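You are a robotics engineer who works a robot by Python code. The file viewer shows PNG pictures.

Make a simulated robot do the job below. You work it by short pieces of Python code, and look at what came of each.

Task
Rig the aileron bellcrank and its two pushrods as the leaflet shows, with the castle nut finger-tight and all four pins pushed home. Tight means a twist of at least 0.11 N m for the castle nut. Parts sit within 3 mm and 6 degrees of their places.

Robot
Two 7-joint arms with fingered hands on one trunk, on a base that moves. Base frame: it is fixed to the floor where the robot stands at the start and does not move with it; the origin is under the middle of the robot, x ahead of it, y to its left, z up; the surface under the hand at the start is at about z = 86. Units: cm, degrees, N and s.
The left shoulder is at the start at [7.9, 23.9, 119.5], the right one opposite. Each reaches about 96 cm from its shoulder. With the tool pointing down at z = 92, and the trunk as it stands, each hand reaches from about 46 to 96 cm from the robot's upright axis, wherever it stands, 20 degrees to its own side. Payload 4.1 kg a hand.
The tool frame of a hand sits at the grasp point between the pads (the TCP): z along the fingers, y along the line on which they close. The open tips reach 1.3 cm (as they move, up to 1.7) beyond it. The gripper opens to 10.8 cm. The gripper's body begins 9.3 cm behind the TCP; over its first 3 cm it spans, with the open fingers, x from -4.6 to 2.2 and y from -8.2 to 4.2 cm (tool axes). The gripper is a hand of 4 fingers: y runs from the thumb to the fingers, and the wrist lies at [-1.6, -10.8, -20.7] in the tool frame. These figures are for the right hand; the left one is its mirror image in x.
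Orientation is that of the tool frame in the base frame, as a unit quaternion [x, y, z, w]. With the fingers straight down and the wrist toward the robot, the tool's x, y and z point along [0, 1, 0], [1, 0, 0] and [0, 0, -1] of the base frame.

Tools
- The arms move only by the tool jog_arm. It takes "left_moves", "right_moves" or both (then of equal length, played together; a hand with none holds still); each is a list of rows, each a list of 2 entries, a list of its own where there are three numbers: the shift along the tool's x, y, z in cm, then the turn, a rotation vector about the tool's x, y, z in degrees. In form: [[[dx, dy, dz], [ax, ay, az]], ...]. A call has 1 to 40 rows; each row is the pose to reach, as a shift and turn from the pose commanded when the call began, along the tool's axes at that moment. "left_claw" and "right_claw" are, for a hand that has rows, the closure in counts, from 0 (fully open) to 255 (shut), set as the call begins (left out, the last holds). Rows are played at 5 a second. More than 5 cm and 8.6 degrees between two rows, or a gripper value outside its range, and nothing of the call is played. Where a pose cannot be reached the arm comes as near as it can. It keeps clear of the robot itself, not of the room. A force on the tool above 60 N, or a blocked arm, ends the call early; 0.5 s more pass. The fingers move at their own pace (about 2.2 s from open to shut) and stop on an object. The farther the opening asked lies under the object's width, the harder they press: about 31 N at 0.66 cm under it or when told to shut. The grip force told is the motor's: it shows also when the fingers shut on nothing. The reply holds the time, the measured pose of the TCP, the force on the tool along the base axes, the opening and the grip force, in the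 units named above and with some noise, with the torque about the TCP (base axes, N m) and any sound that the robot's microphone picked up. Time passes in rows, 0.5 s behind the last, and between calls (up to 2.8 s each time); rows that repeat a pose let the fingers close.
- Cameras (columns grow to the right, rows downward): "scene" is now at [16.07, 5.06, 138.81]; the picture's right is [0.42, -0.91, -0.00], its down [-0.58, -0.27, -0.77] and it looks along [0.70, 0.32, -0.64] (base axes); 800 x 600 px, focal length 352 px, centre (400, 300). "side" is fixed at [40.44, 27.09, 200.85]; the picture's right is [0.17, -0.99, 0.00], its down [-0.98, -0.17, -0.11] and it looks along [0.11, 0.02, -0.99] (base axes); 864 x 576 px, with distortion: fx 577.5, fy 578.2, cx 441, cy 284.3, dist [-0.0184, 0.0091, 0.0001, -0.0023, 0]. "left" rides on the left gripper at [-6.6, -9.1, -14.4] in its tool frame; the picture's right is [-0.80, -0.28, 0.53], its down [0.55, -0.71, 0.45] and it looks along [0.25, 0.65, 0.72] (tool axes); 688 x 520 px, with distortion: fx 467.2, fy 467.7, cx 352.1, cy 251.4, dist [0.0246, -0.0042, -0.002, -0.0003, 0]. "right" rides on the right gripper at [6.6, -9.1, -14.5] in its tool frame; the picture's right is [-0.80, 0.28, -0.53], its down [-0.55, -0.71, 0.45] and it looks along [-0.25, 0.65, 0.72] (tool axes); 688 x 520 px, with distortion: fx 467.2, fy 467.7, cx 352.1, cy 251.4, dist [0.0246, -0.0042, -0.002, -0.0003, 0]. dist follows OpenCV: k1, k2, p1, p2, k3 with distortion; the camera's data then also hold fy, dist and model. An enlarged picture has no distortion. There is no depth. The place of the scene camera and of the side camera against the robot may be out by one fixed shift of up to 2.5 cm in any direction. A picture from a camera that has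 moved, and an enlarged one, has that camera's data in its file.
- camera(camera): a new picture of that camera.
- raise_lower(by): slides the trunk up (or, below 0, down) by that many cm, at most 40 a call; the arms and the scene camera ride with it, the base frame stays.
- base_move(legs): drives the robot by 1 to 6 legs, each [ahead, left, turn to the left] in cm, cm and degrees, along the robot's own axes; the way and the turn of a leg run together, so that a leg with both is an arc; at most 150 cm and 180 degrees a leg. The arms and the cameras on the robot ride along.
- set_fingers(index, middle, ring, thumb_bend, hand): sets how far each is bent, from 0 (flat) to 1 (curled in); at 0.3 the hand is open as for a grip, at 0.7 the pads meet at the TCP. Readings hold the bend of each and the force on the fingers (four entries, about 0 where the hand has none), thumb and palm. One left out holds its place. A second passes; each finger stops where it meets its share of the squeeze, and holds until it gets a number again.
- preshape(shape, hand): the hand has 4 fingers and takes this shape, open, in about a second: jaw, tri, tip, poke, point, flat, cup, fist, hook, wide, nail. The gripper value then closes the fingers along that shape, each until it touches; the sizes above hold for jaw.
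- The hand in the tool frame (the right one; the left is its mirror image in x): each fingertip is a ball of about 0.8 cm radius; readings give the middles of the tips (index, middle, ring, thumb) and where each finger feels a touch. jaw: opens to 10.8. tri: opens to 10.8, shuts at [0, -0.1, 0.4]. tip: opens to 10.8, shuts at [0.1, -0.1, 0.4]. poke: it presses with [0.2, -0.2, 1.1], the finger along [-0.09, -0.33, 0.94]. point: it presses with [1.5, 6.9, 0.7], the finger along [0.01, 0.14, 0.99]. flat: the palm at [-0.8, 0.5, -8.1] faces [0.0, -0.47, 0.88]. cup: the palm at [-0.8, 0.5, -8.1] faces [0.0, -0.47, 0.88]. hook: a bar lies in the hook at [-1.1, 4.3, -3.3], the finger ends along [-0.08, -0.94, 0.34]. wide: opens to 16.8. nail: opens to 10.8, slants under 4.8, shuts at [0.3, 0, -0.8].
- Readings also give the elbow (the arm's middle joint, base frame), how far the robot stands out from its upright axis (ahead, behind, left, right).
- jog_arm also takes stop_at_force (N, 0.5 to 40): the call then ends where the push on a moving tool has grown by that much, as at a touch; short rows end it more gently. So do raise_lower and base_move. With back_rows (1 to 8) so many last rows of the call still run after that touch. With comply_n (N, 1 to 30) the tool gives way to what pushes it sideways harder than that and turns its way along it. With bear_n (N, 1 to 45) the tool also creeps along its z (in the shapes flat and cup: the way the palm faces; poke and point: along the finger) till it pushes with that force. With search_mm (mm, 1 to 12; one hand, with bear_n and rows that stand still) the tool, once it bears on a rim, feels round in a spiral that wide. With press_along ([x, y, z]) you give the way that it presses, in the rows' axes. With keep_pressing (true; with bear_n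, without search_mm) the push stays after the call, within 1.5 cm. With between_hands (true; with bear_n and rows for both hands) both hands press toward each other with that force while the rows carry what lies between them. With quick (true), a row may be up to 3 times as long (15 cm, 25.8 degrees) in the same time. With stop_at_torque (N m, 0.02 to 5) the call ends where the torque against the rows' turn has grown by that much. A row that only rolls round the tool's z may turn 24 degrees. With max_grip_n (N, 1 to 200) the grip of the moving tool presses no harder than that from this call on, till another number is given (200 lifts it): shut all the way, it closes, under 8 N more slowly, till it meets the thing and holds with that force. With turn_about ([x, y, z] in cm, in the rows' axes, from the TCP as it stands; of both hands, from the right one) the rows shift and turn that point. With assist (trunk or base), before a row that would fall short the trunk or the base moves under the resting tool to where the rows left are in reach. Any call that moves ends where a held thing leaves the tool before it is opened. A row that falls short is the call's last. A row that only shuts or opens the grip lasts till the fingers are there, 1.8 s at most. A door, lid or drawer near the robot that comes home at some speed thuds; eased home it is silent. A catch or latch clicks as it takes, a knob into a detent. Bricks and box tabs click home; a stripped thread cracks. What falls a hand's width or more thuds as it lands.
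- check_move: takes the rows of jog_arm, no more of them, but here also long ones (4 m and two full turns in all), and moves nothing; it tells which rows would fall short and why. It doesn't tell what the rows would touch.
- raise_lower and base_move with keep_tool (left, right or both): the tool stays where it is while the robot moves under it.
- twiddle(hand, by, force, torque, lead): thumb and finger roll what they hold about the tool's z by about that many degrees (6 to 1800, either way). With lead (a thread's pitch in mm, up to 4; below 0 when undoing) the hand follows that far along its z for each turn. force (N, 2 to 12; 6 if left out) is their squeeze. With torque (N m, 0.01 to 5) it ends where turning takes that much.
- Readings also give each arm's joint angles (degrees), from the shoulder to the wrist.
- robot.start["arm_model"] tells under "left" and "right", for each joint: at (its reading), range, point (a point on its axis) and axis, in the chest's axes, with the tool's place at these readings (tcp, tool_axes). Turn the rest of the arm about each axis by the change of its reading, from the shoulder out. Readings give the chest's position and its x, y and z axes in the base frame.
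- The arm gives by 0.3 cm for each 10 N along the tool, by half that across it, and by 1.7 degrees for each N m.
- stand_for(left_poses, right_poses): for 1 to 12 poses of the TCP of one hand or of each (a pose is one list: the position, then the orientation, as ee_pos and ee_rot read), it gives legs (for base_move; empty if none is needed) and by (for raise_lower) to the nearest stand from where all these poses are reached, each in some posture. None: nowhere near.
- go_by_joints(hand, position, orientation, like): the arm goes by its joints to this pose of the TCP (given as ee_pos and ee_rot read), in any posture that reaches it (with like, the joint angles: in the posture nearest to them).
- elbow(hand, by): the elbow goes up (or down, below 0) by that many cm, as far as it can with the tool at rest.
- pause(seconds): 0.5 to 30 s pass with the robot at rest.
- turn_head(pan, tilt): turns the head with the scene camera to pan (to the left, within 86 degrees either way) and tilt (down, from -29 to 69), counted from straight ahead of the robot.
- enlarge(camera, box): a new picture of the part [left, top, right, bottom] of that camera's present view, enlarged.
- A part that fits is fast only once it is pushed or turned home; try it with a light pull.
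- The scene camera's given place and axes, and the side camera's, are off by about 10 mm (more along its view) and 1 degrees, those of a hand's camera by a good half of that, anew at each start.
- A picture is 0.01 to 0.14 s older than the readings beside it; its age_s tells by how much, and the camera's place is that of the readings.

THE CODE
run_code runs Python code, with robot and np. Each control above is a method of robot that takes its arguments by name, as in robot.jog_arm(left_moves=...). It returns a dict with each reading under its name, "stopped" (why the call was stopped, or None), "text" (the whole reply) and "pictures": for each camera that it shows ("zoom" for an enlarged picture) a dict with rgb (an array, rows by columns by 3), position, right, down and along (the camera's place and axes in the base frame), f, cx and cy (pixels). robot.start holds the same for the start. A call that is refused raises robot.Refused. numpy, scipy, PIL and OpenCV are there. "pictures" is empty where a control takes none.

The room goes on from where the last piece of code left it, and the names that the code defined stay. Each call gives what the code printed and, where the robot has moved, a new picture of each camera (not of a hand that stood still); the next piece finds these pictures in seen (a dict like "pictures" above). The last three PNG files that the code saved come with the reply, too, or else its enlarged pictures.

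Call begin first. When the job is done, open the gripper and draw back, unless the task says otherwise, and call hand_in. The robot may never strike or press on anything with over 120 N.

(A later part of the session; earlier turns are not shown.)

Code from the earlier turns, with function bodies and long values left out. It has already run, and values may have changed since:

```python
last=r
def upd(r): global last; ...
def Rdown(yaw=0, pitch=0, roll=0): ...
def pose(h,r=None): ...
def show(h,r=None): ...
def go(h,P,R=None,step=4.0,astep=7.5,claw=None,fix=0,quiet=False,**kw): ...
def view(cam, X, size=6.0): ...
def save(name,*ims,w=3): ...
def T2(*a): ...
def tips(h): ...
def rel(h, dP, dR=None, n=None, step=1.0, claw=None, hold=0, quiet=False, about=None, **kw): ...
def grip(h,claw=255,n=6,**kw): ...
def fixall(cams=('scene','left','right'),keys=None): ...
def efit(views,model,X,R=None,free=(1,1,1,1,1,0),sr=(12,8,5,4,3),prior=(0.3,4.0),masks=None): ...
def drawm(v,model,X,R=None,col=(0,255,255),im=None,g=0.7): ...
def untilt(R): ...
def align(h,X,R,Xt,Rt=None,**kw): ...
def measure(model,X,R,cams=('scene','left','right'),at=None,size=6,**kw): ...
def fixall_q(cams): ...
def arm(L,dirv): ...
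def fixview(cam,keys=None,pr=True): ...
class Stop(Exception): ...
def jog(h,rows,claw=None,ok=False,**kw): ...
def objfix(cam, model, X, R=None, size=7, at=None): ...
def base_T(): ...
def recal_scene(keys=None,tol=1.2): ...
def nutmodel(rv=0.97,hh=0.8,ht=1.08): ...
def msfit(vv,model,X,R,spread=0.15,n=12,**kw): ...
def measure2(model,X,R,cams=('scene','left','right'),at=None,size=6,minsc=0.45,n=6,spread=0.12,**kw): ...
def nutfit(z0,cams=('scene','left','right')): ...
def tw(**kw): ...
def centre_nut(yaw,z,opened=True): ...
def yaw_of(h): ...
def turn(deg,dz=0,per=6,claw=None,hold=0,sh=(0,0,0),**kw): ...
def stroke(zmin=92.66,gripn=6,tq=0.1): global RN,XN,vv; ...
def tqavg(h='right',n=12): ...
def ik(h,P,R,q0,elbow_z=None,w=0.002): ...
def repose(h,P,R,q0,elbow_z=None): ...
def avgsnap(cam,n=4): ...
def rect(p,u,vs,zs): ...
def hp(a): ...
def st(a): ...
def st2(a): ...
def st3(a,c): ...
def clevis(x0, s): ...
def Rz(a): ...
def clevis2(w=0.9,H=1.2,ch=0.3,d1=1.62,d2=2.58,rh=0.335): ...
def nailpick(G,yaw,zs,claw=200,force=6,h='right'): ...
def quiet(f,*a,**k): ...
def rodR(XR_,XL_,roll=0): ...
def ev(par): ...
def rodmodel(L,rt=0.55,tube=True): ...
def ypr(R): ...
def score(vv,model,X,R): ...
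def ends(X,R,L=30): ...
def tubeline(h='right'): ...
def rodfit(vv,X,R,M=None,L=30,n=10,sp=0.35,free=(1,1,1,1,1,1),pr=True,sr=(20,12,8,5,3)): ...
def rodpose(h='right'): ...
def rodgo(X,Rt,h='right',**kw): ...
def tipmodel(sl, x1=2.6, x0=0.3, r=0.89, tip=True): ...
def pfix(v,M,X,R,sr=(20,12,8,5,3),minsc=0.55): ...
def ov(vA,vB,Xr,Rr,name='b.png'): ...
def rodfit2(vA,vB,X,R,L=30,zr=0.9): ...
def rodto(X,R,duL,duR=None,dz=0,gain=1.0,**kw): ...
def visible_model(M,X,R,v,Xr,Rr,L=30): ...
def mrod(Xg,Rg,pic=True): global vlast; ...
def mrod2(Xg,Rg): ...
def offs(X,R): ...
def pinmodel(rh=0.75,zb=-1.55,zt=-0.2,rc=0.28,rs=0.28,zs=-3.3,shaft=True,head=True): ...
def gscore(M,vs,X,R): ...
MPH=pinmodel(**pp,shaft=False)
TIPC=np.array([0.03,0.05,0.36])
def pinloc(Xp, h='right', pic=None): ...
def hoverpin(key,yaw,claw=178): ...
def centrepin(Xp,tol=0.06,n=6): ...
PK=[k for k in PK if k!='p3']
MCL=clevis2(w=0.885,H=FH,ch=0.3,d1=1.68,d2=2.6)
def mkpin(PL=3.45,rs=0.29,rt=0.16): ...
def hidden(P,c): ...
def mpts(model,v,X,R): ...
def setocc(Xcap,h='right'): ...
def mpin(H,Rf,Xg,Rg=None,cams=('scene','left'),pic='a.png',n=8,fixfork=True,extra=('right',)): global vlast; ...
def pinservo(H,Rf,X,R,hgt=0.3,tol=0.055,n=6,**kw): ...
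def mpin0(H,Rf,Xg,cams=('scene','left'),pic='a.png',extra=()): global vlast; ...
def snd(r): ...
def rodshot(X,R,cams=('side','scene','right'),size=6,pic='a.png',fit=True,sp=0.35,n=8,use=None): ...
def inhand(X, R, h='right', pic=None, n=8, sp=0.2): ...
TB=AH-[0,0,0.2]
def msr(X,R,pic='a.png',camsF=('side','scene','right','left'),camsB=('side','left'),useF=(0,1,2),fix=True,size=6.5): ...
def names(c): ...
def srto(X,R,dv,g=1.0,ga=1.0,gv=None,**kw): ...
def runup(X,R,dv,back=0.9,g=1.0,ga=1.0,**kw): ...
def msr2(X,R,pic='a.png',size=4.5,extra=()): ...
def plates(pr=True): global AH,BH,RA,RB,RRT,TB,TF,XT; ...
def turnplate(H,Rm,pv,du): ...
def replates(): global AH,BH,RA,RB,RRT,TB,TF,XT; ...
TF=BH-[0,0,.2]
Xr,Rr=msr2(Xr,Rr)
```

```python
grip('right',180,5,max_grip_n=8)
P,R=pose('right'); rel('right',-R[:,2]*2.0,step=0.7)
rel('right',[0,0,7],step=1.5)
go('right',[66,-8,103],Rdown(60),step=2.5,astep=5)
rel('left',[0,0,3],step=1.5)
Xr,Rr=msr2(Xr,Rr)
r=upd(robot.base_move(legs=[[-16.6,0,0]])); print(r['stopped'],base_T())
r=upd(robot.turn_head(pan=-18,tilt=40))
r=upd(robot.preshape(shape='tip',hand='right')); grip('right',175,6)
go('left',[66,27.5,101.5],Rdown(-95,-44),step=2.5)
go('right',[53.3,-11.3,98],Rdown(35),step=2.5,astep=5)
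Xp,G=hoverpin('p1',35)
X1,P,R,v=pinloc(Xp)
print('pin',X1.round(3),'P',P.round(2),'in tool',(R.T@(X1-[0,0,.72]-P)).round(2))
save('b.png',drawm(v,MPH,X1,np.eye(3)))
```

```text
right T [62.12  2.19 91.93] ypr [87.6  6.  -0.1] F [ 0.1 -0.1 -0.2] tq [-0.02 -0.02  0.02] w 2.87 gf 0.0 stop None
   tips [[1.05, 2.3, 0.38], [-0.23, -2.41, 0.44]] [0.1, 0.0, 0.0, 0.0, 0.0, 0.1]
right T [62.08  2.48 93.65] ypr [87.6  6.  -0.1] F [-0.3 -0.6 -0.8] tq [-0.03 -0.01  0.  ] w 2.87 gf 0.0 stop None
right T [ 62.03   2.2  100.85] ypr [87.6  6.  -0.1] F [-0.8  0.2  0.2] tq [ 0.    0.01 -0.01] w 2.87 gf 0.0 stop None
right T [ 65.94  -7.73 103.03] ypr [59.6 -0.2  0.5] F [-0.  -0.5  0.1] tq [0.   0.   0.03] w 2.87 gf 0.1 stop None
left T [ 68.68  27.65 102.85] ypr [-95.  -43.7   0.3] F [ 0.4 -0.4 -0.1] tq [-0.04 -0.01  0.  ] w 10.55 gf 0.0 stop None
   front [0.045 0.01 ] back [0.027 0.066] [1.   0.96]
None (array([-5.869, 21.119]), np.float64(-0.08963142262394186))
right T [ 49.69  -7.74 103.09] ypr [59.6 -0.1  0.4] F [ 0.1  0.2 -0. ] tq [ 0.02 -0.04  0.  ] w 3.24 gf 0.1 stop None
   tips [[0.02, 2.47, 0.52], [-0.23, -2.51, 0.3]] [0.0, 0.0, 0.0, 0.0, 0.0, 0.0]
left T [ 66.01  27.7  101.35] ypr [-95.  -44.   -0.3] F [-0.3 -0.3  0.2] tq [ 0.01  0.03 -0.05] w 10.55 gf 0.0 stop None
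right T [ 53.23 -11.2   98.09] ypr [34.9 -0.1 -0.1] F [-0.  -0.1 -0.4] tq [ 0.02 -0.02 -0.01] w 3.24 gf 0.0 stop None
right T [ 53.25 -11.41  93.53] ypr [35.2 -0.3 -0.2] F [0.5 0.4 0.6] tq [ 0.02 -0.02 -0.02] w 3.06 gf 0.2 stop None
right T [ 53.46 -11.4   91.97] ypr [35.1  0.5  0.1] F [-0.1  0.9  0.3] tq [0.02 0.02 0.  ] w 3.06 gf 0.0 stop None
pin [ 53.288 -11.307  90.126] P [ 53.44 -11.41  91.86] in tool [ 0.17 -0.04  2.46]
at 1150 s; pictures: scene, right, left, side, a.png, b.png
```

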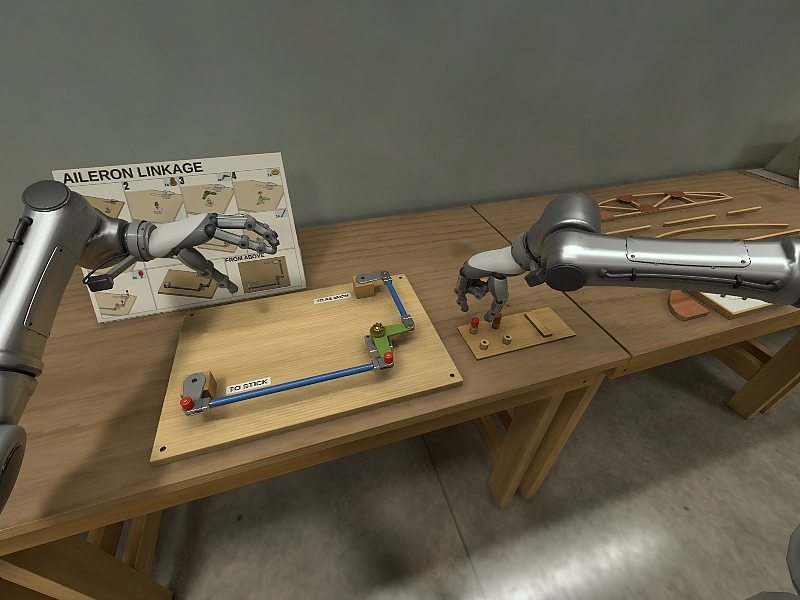

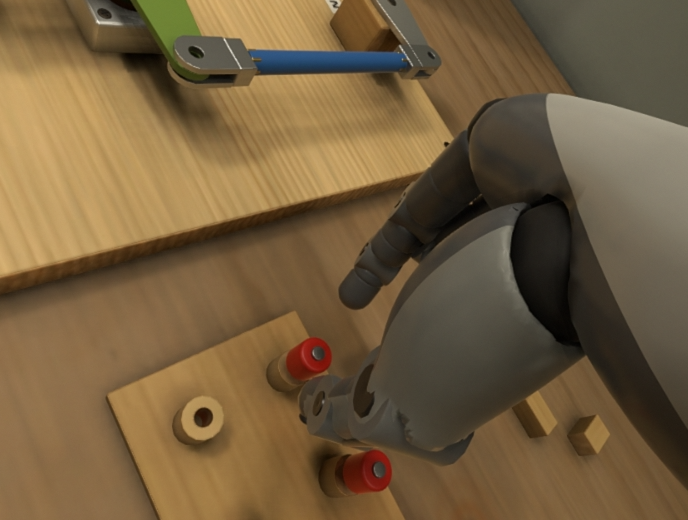

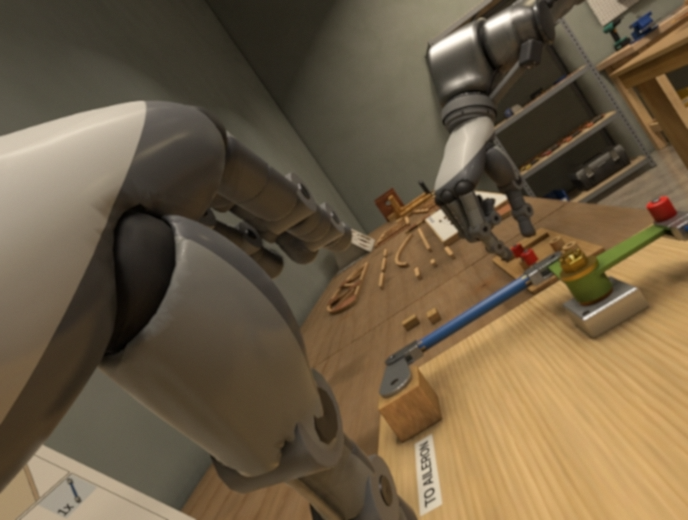

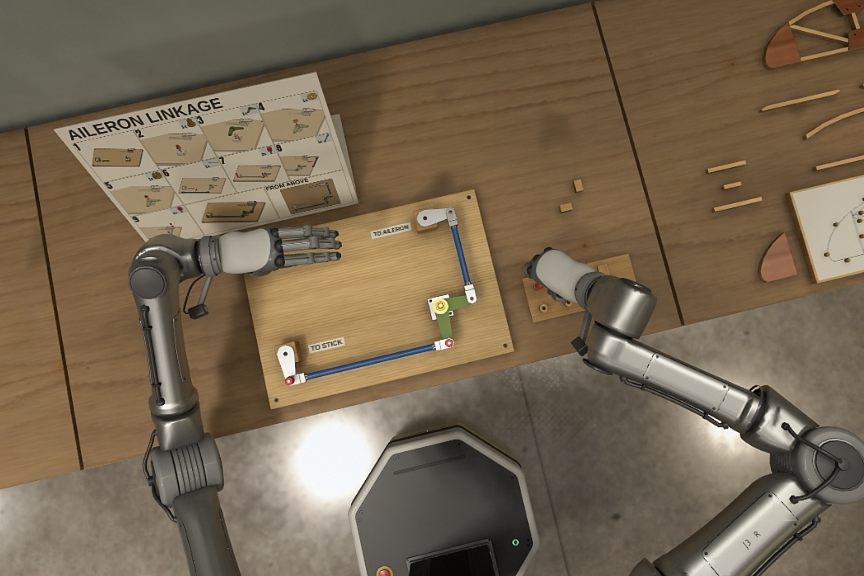

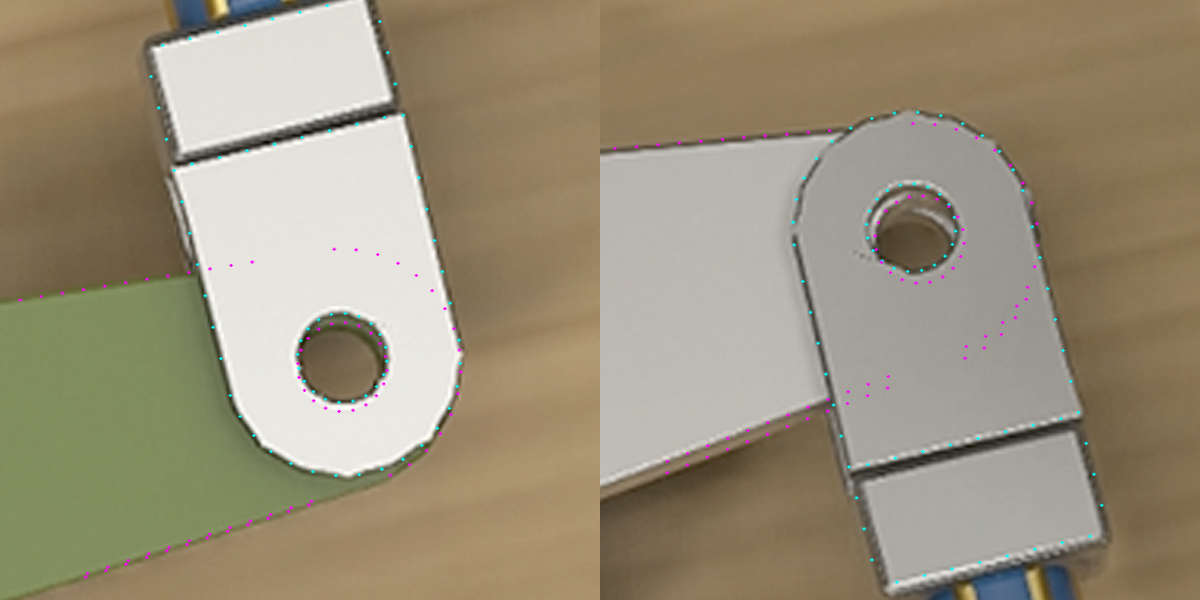

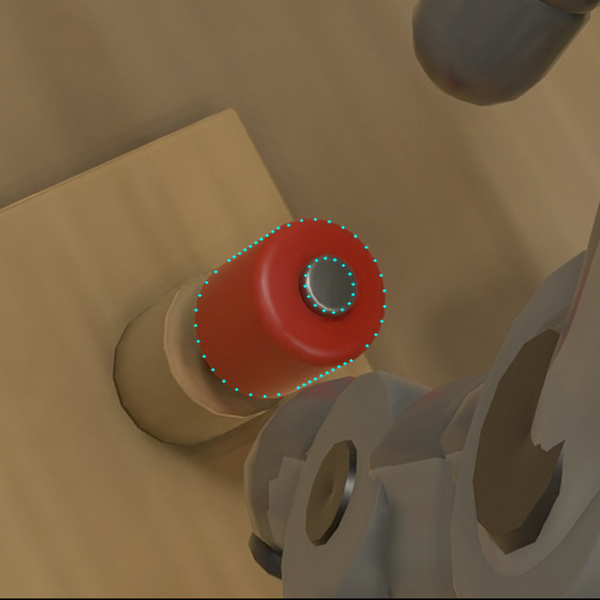

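```python
fixall(['scene','left'])
HF=np.r_[(Xr+Rr[:,0]*8.5)[:2],92.09]; HB=np.r_[(Xr-Rr[:,0]*8.5)[:2],92.1]; RfF=Rz(ypr(Rr)[0]); RfB=Rz(ypr(Rr)[0]+180)
vv=[view(c,H+[0,0,-0.4],6) for H in (HF,HB) for c in ('side','scene','left')]
HF,_=quiet(efit,vv[:2],MCL,HF,RfF,free=(1,1,1,0,0,0),sr=(12,8,5,3),prior=(0.5,4)); HB,_=quiet(efit,vv[3:],MCL,HB,RfB,free=(1,1,1,0,0,0),sr=(12,8,5,3),prior=(0.5,4))
print(HF.round(3),HB.round(3),np.round(score(vv[:3],MCL,HF,RfF),2),np.round(score(vv[3:],MCL,HB,RfB),2))
save('a.png',*[drawm(v,MCL,HF,RfF) for v in vv[:3]],*[drawm(v,MCL,HB,RfB) for v in vv[3:]])
d=(X1-[0,0,.72])-(P+R@TIPC); d[2]=(X1[2]-.72)-(pose('right')[0]+R@TIPC)[2]; print(d.round(2))
rel('right',d*[0.6,0.6,1],step=0.6,stop_at_force=4)
v2=centrepin(Xp)
show('right'); fixview('scene')
save('b.png',v2,view('scene',Xp-[0,0,.7],7))
```

```text
fix scene ['cFR', 'cBL', 's1', 'spiv'] of 4 [-0.035 -0.095 -0.045] [-0.024  0.002 -0.008] chi 2.0
fix left ['s1'] of 1 [-0.102  0.014  0.009] [-0.001  0.023 -0.05 ] chi 1.8
[53.681  2.179 92.078] [70.661  2.266 92.049] [0.92 0.85 0.82] [0.9  0.81 0.77]
[-0.17  0.05 -2.2 ]
right T [ 53.24 -11.3   89.75] ypr [35.1  0.5  0.1] F [ 0.2 -0.7 -0.2] tq [-0.02 -0.01  0.02] w 3.06 gf 0.0 stop None
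  e [-0.01   0.061  0.017]
right T [ 53.24 -11.3   89.75] ypr [35.1  0.5  0.1] F [ 0.2 -0.7 -0.2] tq [-0.02 -0.01  0.02] w 3.06 gf 0.0 stop None
fix scene ['cFR', 'cBL', 's1', 'spiv'] of 4 [-0.056 -0.095 -0.031] [-0.022 -0.    -0.013] chi 2.0
at 1152 s; pictures: scene, right, side, a.png, b.png
```

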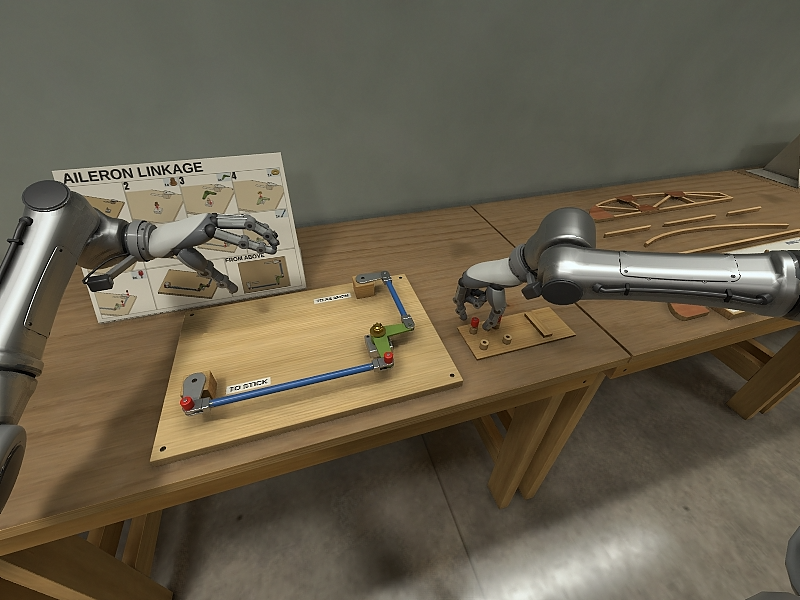

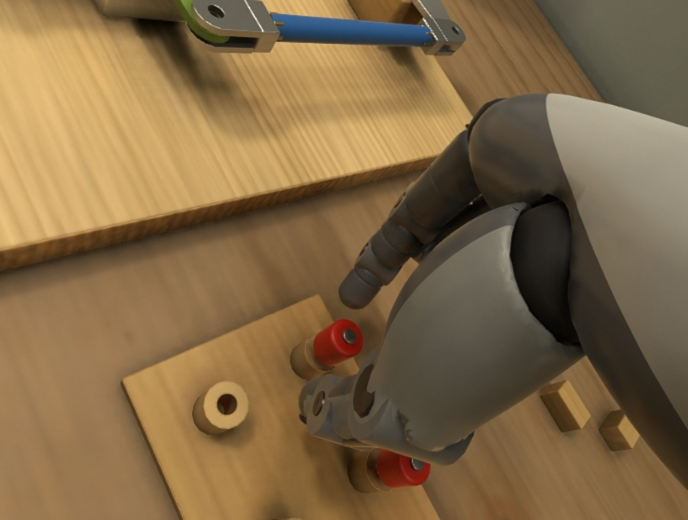

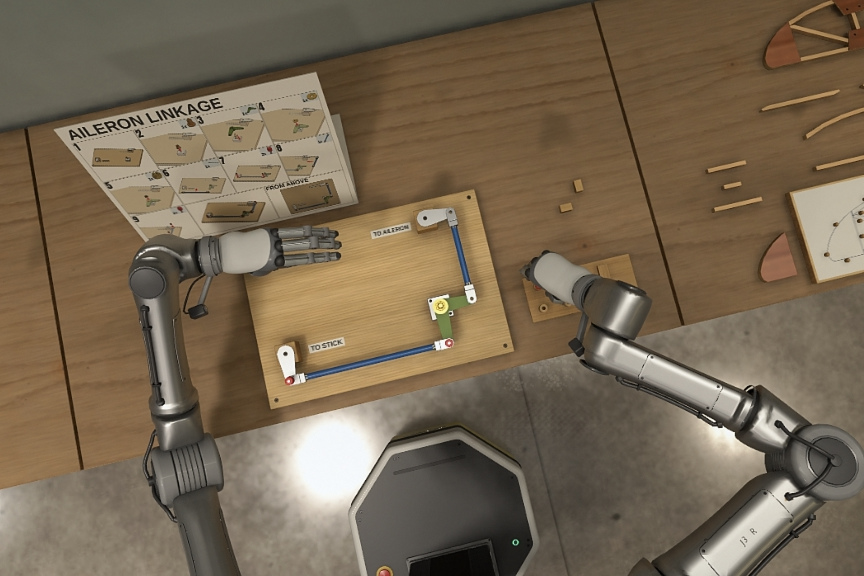

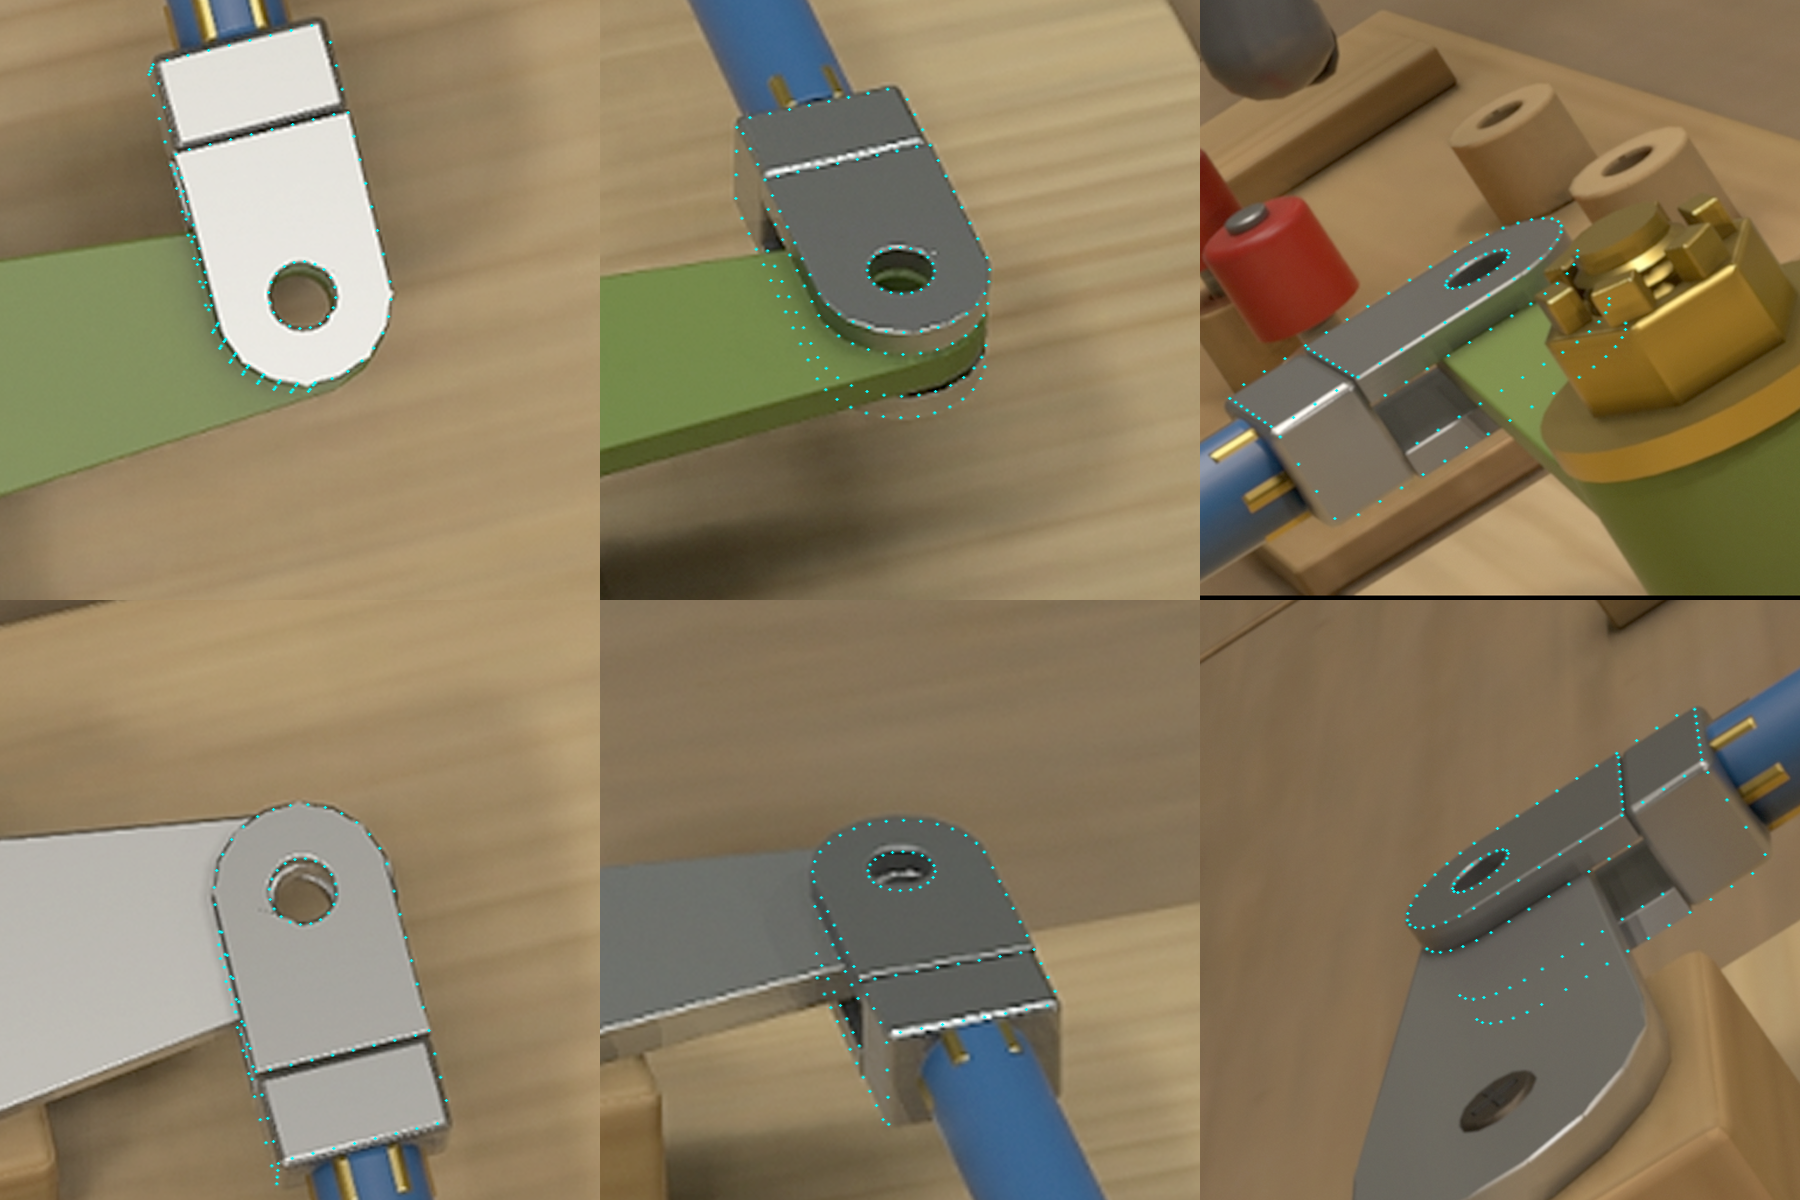

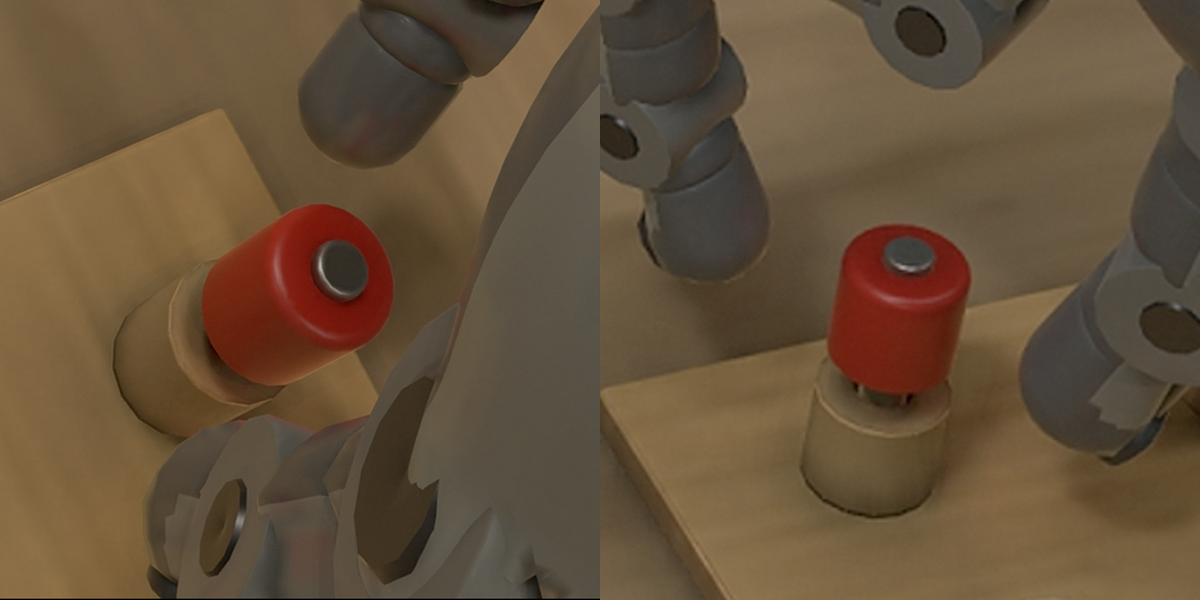

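```python
grip('right',255,8,max_grip_n=8)
rel('right',[0,0,2.6],step=0.4)
PK.remove('p1')
P,R=pose('right'); T_=tips('right'); OFFP=np.array([0.03,(T_[0,1]+T_[3,1])/2,0.34]); print(OFFP,last['right_finger forces'])
Xc=P+R@OFFP
save('b.png',view('scene',Xc-[0,0,.7],7),view('right',Xc-[0,0,.7],7),view('left',Xc-[0,0,.7],7))
if 0.8<last['right_grip_width']<1.4:
    Rg=Rdown(35)
    go('right',[P[0],P[1],98.0],Rg,step=1.0)
    go('right',np.r_[HF[:2],97.6]-Rg@OFFP,Rg,step=1.3)
    go('right',HF+[0,0,3.63]-Rg@OFFP,Rg,step=0.6,stop_at_force=3)
    fixall(['scene','left'])
    Xp,Rp_=mpin(HF,RfF,HF+[0,0,4.35])
```

```text
right T [ 53.27 -11.3   89.78] ypr [35.1  0.5 -0. ] F [0.1 0.1 0. ] tq [ 0.02 -0.03 -0.01] w 1.1 gf 7.9 stop None
   tips [[0.16, 1.09, 0.55], [-0.06, -1.47, 0.35]] [7.6, 0.0, 0.0, 0.0, 7.1, 0.0]
right T [ 53.39 -11.45  92.33] ypr [35.1  0.5 -0. ] F [-0.1 -0.6  0.1] tq [0.   0.   0.01] w 1.13 gf 7.8 stop None
[ 0.03 -0.2   0.34] [7.4, 0.1, 0.0, 0.0, 7.5, 0.0]
right T [ 53.4  -11.37  98.12] ypr [34.6 -0.   0.3] F [ 0.7  0.7 -0.4] tq [-0.   -0.01  0.02] w 1.13 gf 8.2 stop None
right T [53.65  2.39 97.73] ypr [34.9 -0.1  0. ] F [-0.5 -0.4  0. ] tq [-0.04 -0.02  0.01] w 1.13 gf 7.7 stop None
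right T [54.    2.38 96.07] ypr [35.2 -0.1  0. ] F [ 0.4 -0.3 -0.6] tq [ 0.01 -0.02  0.02] w 1.13 gf 8.0 stop None
fix scene ['cFR', 'cBL', 'spiv'] of 3 [-0.051 -0.076 -0.041] [-0.03  -0.002 -0.022] chi 1.7
fix left ['s1', 'apiv'] of 2 [-0.118  0.023  0.022] [-0.016 -0.069 -0.099] chi 5.0
[(array([0.009, 0.003]), 0.84), (array([0.009, 0.045]), 0.84), (array([ 0.036, -0.015]), 0.91)]
cap [0.187 0.166 4.541] tip [0.084 0.065 1.094] lean [1.7 1.7] [0.96 0.93 0.93]
at 1161 s; pictures: scene, right, side, b.png, a.png
```

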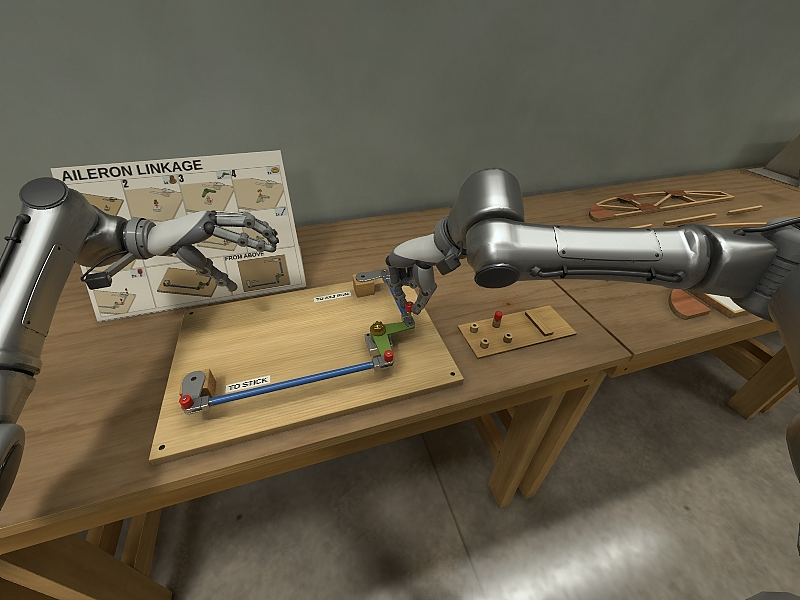

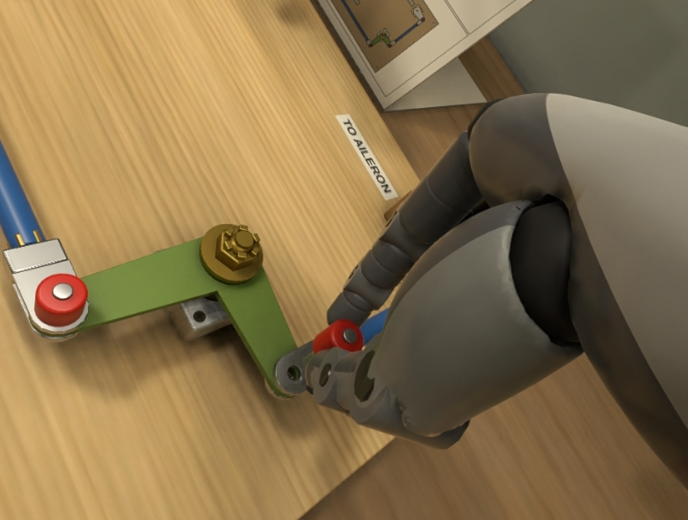

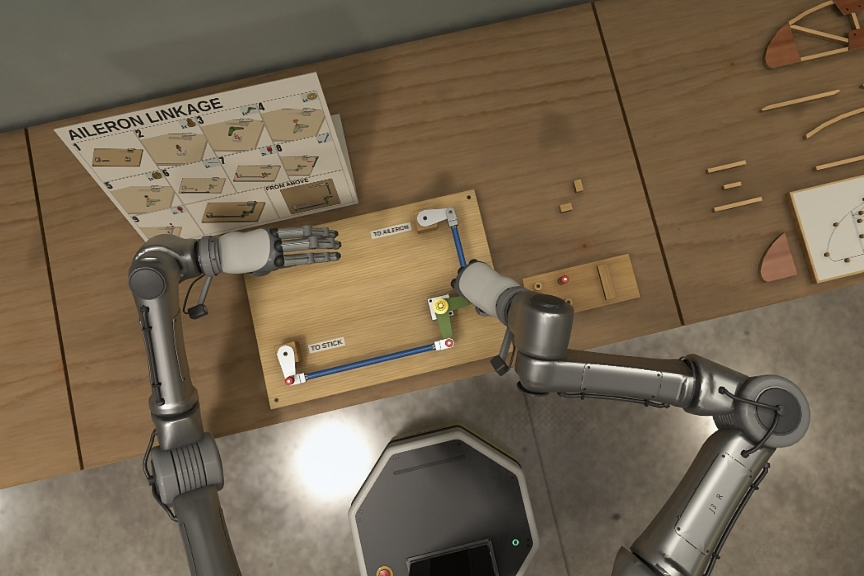

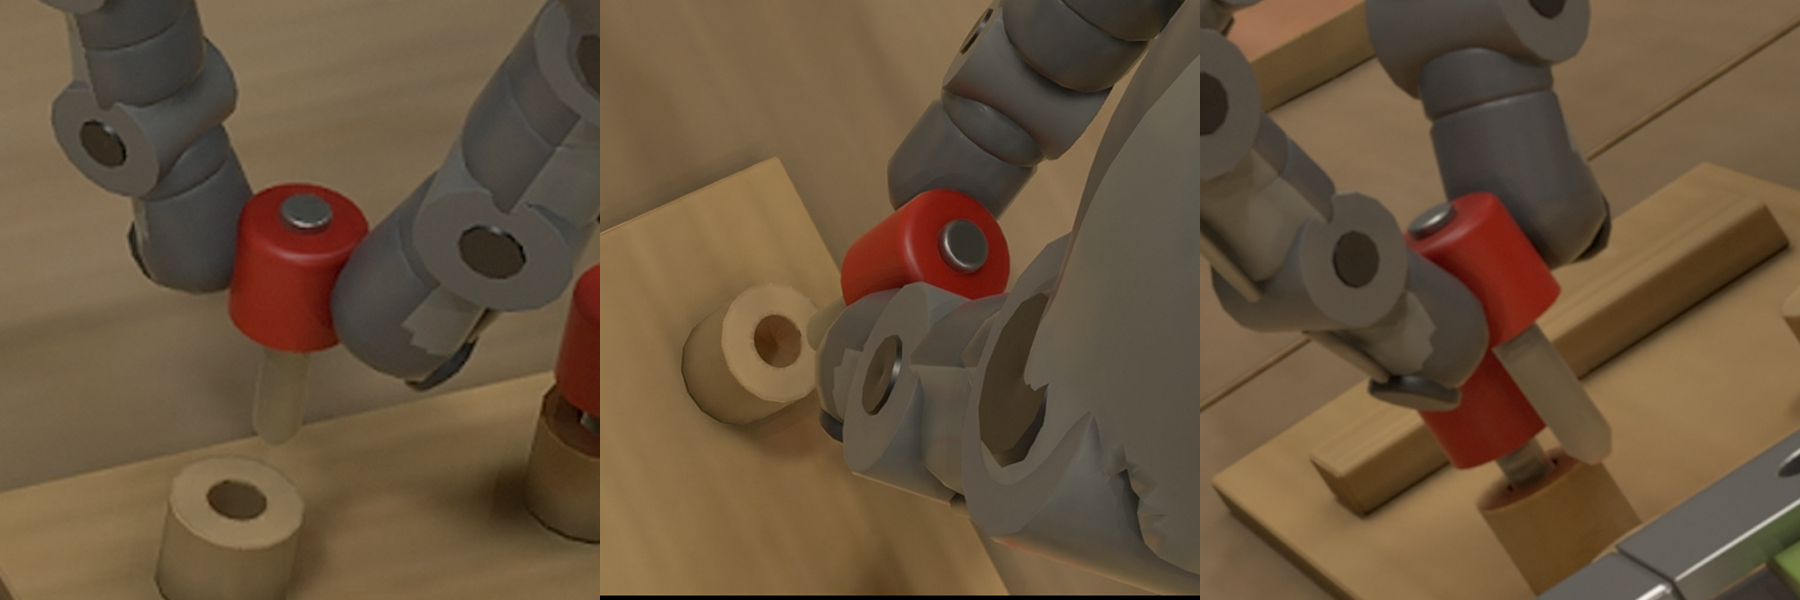

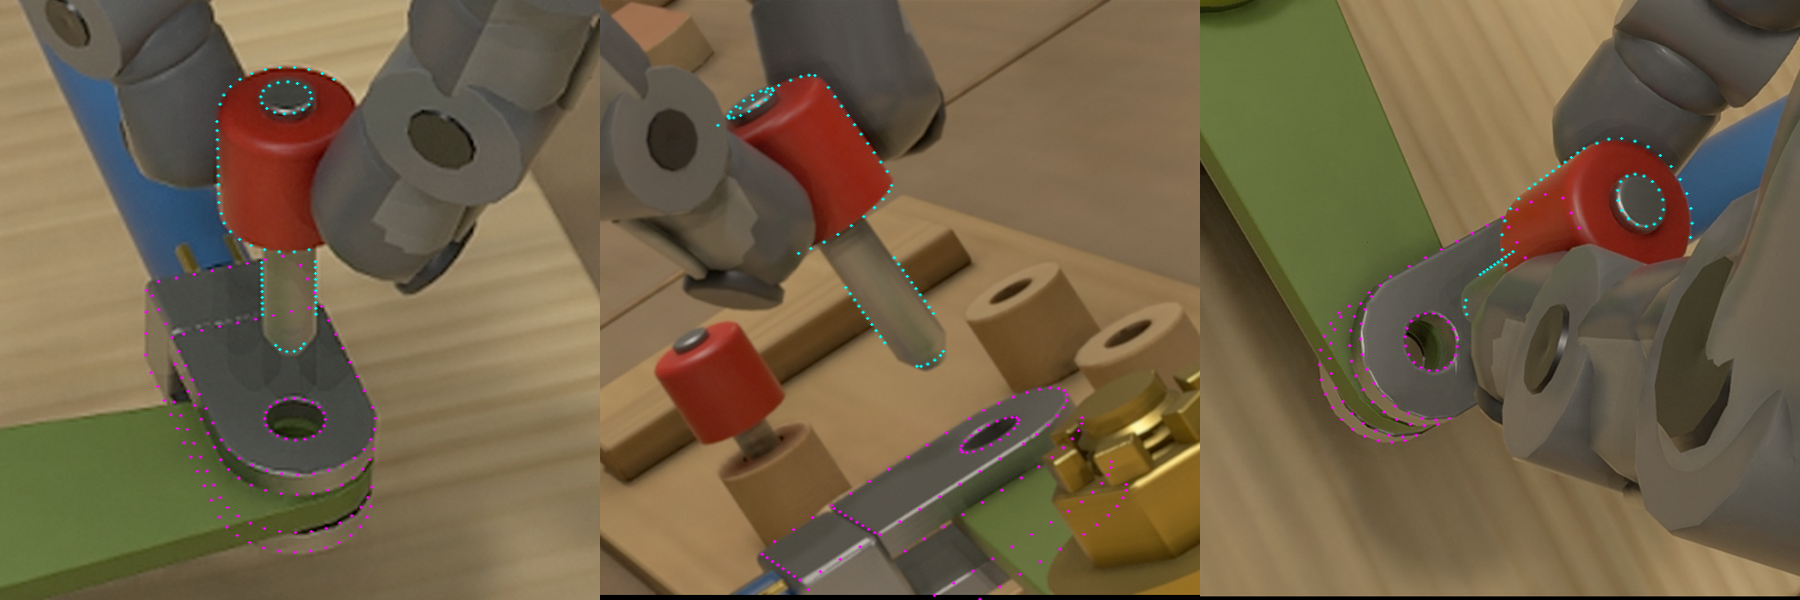

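```python
Xp,Rp_=pinservo(HF,RfF,Xp,Rp_)
show('right')
```

```text
[(array([ 0.001, -0.009]), 0.85), (array([0.009, 0.064]), 0.84), (array([ 0.086, -0.004]), 0.91)]
cap [ 0.    -0.02   4.028] tip [-0.019 -0.05   0.578] lean [0.3 0.5] [1.   0.93 0.91]
[(array([0.007, 0.015]), 0.84), (array([0.013, 0.064]), 0.85), (array([0.094, 0.003]), 0.91)]
cap [ 0.006 -0.032  3.726] tip [-0.001 -0.06   0.277] lean [0.1 0.5] [0.99 0.95 0.93]
[(array([0.003, 0.005]), 0.84), (array([0.006, 0.034]), 0.82), (array([0.007, 0.023]), 0.91)]
cap [0.02  0.027 3.688] tip [0.117 0.062 0.24 ] lean [-1.6 -0.6] [1.   0.99 0.88]
[(array([0.011, 0.001]), 0.83), (array([0.002, 0.038]), 0.83), (array([0.03 , 0.057]), 0.9)]
cap [ 0.089 -0.094  3.698] tip [ 0.109 -0.084  0.248] lean [-0.3 -0.2] [0.98 0.95 0.93]
[(array([0.006, 0.008]), 0.83), (array([0.002, 0.049]), 0.83), (array([0.073, 0.05 ]), 0.9)]
cap [ 0.035 -0.052  3.695] tip [ 0.045 -0.051  0.245] lean [-0.2 -0. ] [1.   0.96 0.92]
[(array([0.007, 0.008]), 0.84), (array([0.013, 0.011]), 0.82), (array([0.201, 0.024]), 0.89)]
cap [-0.025  0.053  3.589] tip [-0.028  0.061  0.139] lean [ 0.  -0.1] [1.   0.99 0.9 ]
right T [53.74  2.3  95.26] ypr [35.  -0.8  0.6] F [-0.5 -0.4 -1.2] tq [-0.01 -0.01  0.02] w 0.96 gf 8.1 stop None
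at 1166 s; pictures: scene, right, side, a.png
```

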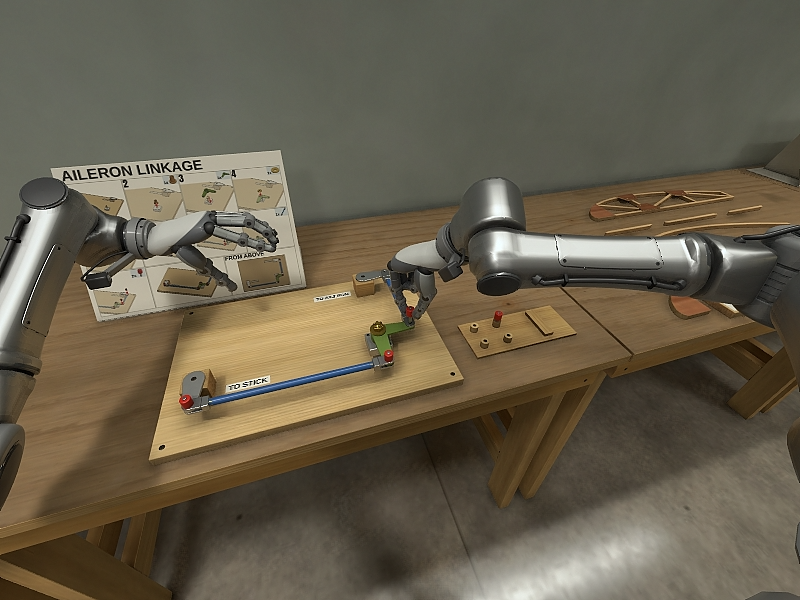

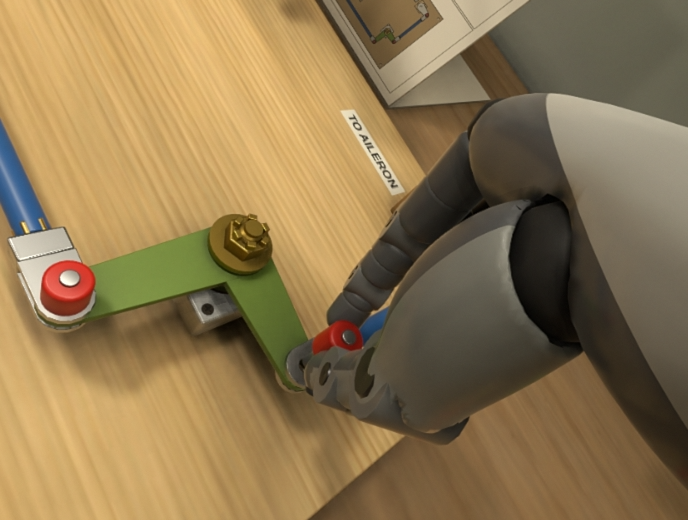

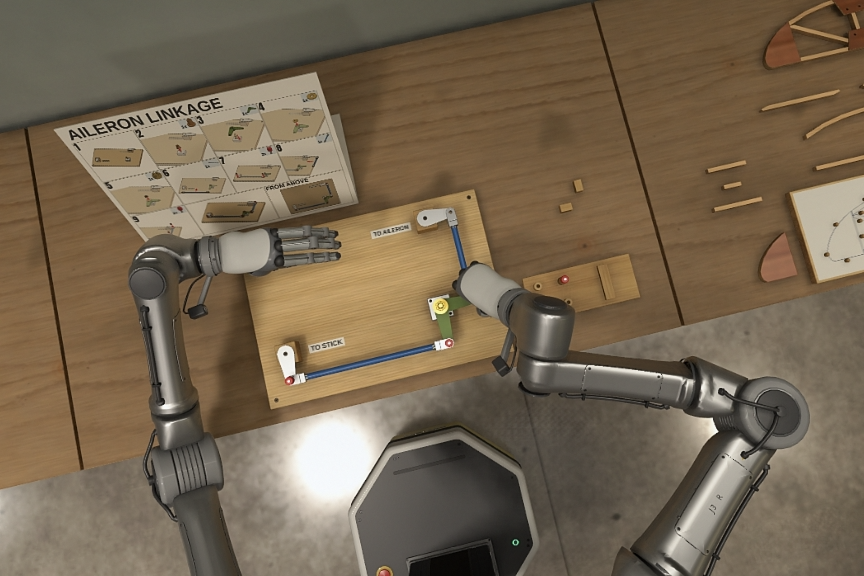

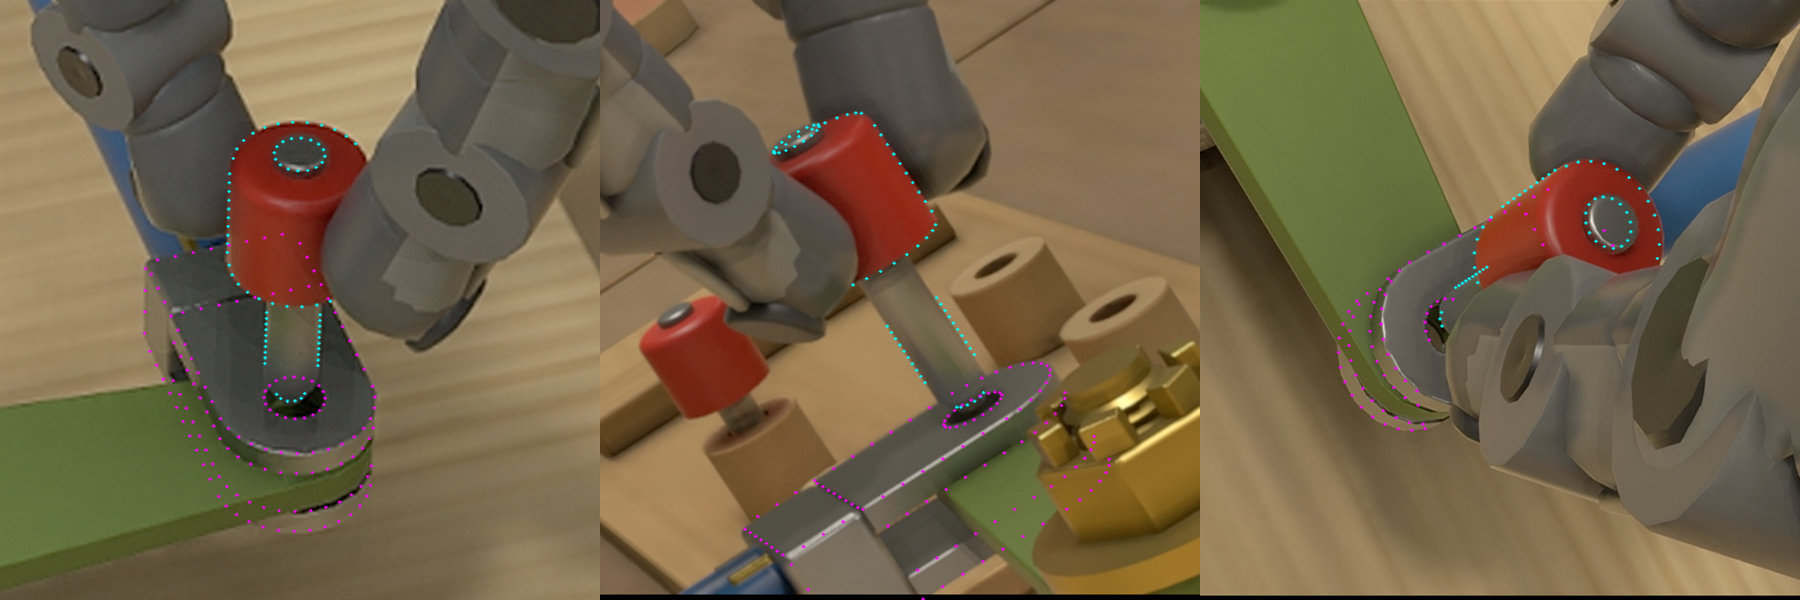

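```python
r=rel('right',[0,0,-0.45],n=3,stop_at_force=2.5)
Xp,Rp_=mpin(HF,RfF,Xp-[0,0,0.45],Rp_)
if not r['stopped'] and np.linalg.norm((Xp-HF)[:2])<0.12:
    r=rel('right',[0,0,-0.6],n=5,stop_at_force=2.5)
    Xp,Rp_=mpin(HF,RfF,Xp-[0,0,0.45],Rp_)
```

```text
right T [53.72  2.09 94.75] ypr [35.  -0.8  0.6] F [0.3 0.3 0.6] tq [ 0.01  0.03 -0.03] w 0.96 gf 8.0 stop None
[(array([0.004, 0.009]), 0.83), (array([-0.001,  0.034]), 0.84), (array([ 0.097, -0.074]), 0.86)]
cap [ 0.025 -0.016  3.123] tip [ 0.034 -0.008 -0.327] lean [-0.1 -0.1] [0.99 0.96 0.95]
right T [53.73  2.36 94.5 ] ypr [35.  -0.8  0.6] F [-0.7  0.1  1.5] tq [ 0.03  0.06 -0.03] w 0.97 gf 7.2 stop stopped in row 5 (right hand): the force on the tool changed by as much as was asked; the commanded pose now lies on the row's line, as far along as the tool got
[(array([-0.038,  0.061]), 0.82), (array([0.029, 0.188]), 0.83), (array([0.037, 0.136]), 0.88)]
cap [ 0.065 -0.018  2.886] tip [-0.036  0.005 -0.562] lean [ 1.7 -0.4] [1.   0.96 0.89]
at 1169 s; pictures: scene, right, side, a.png
```

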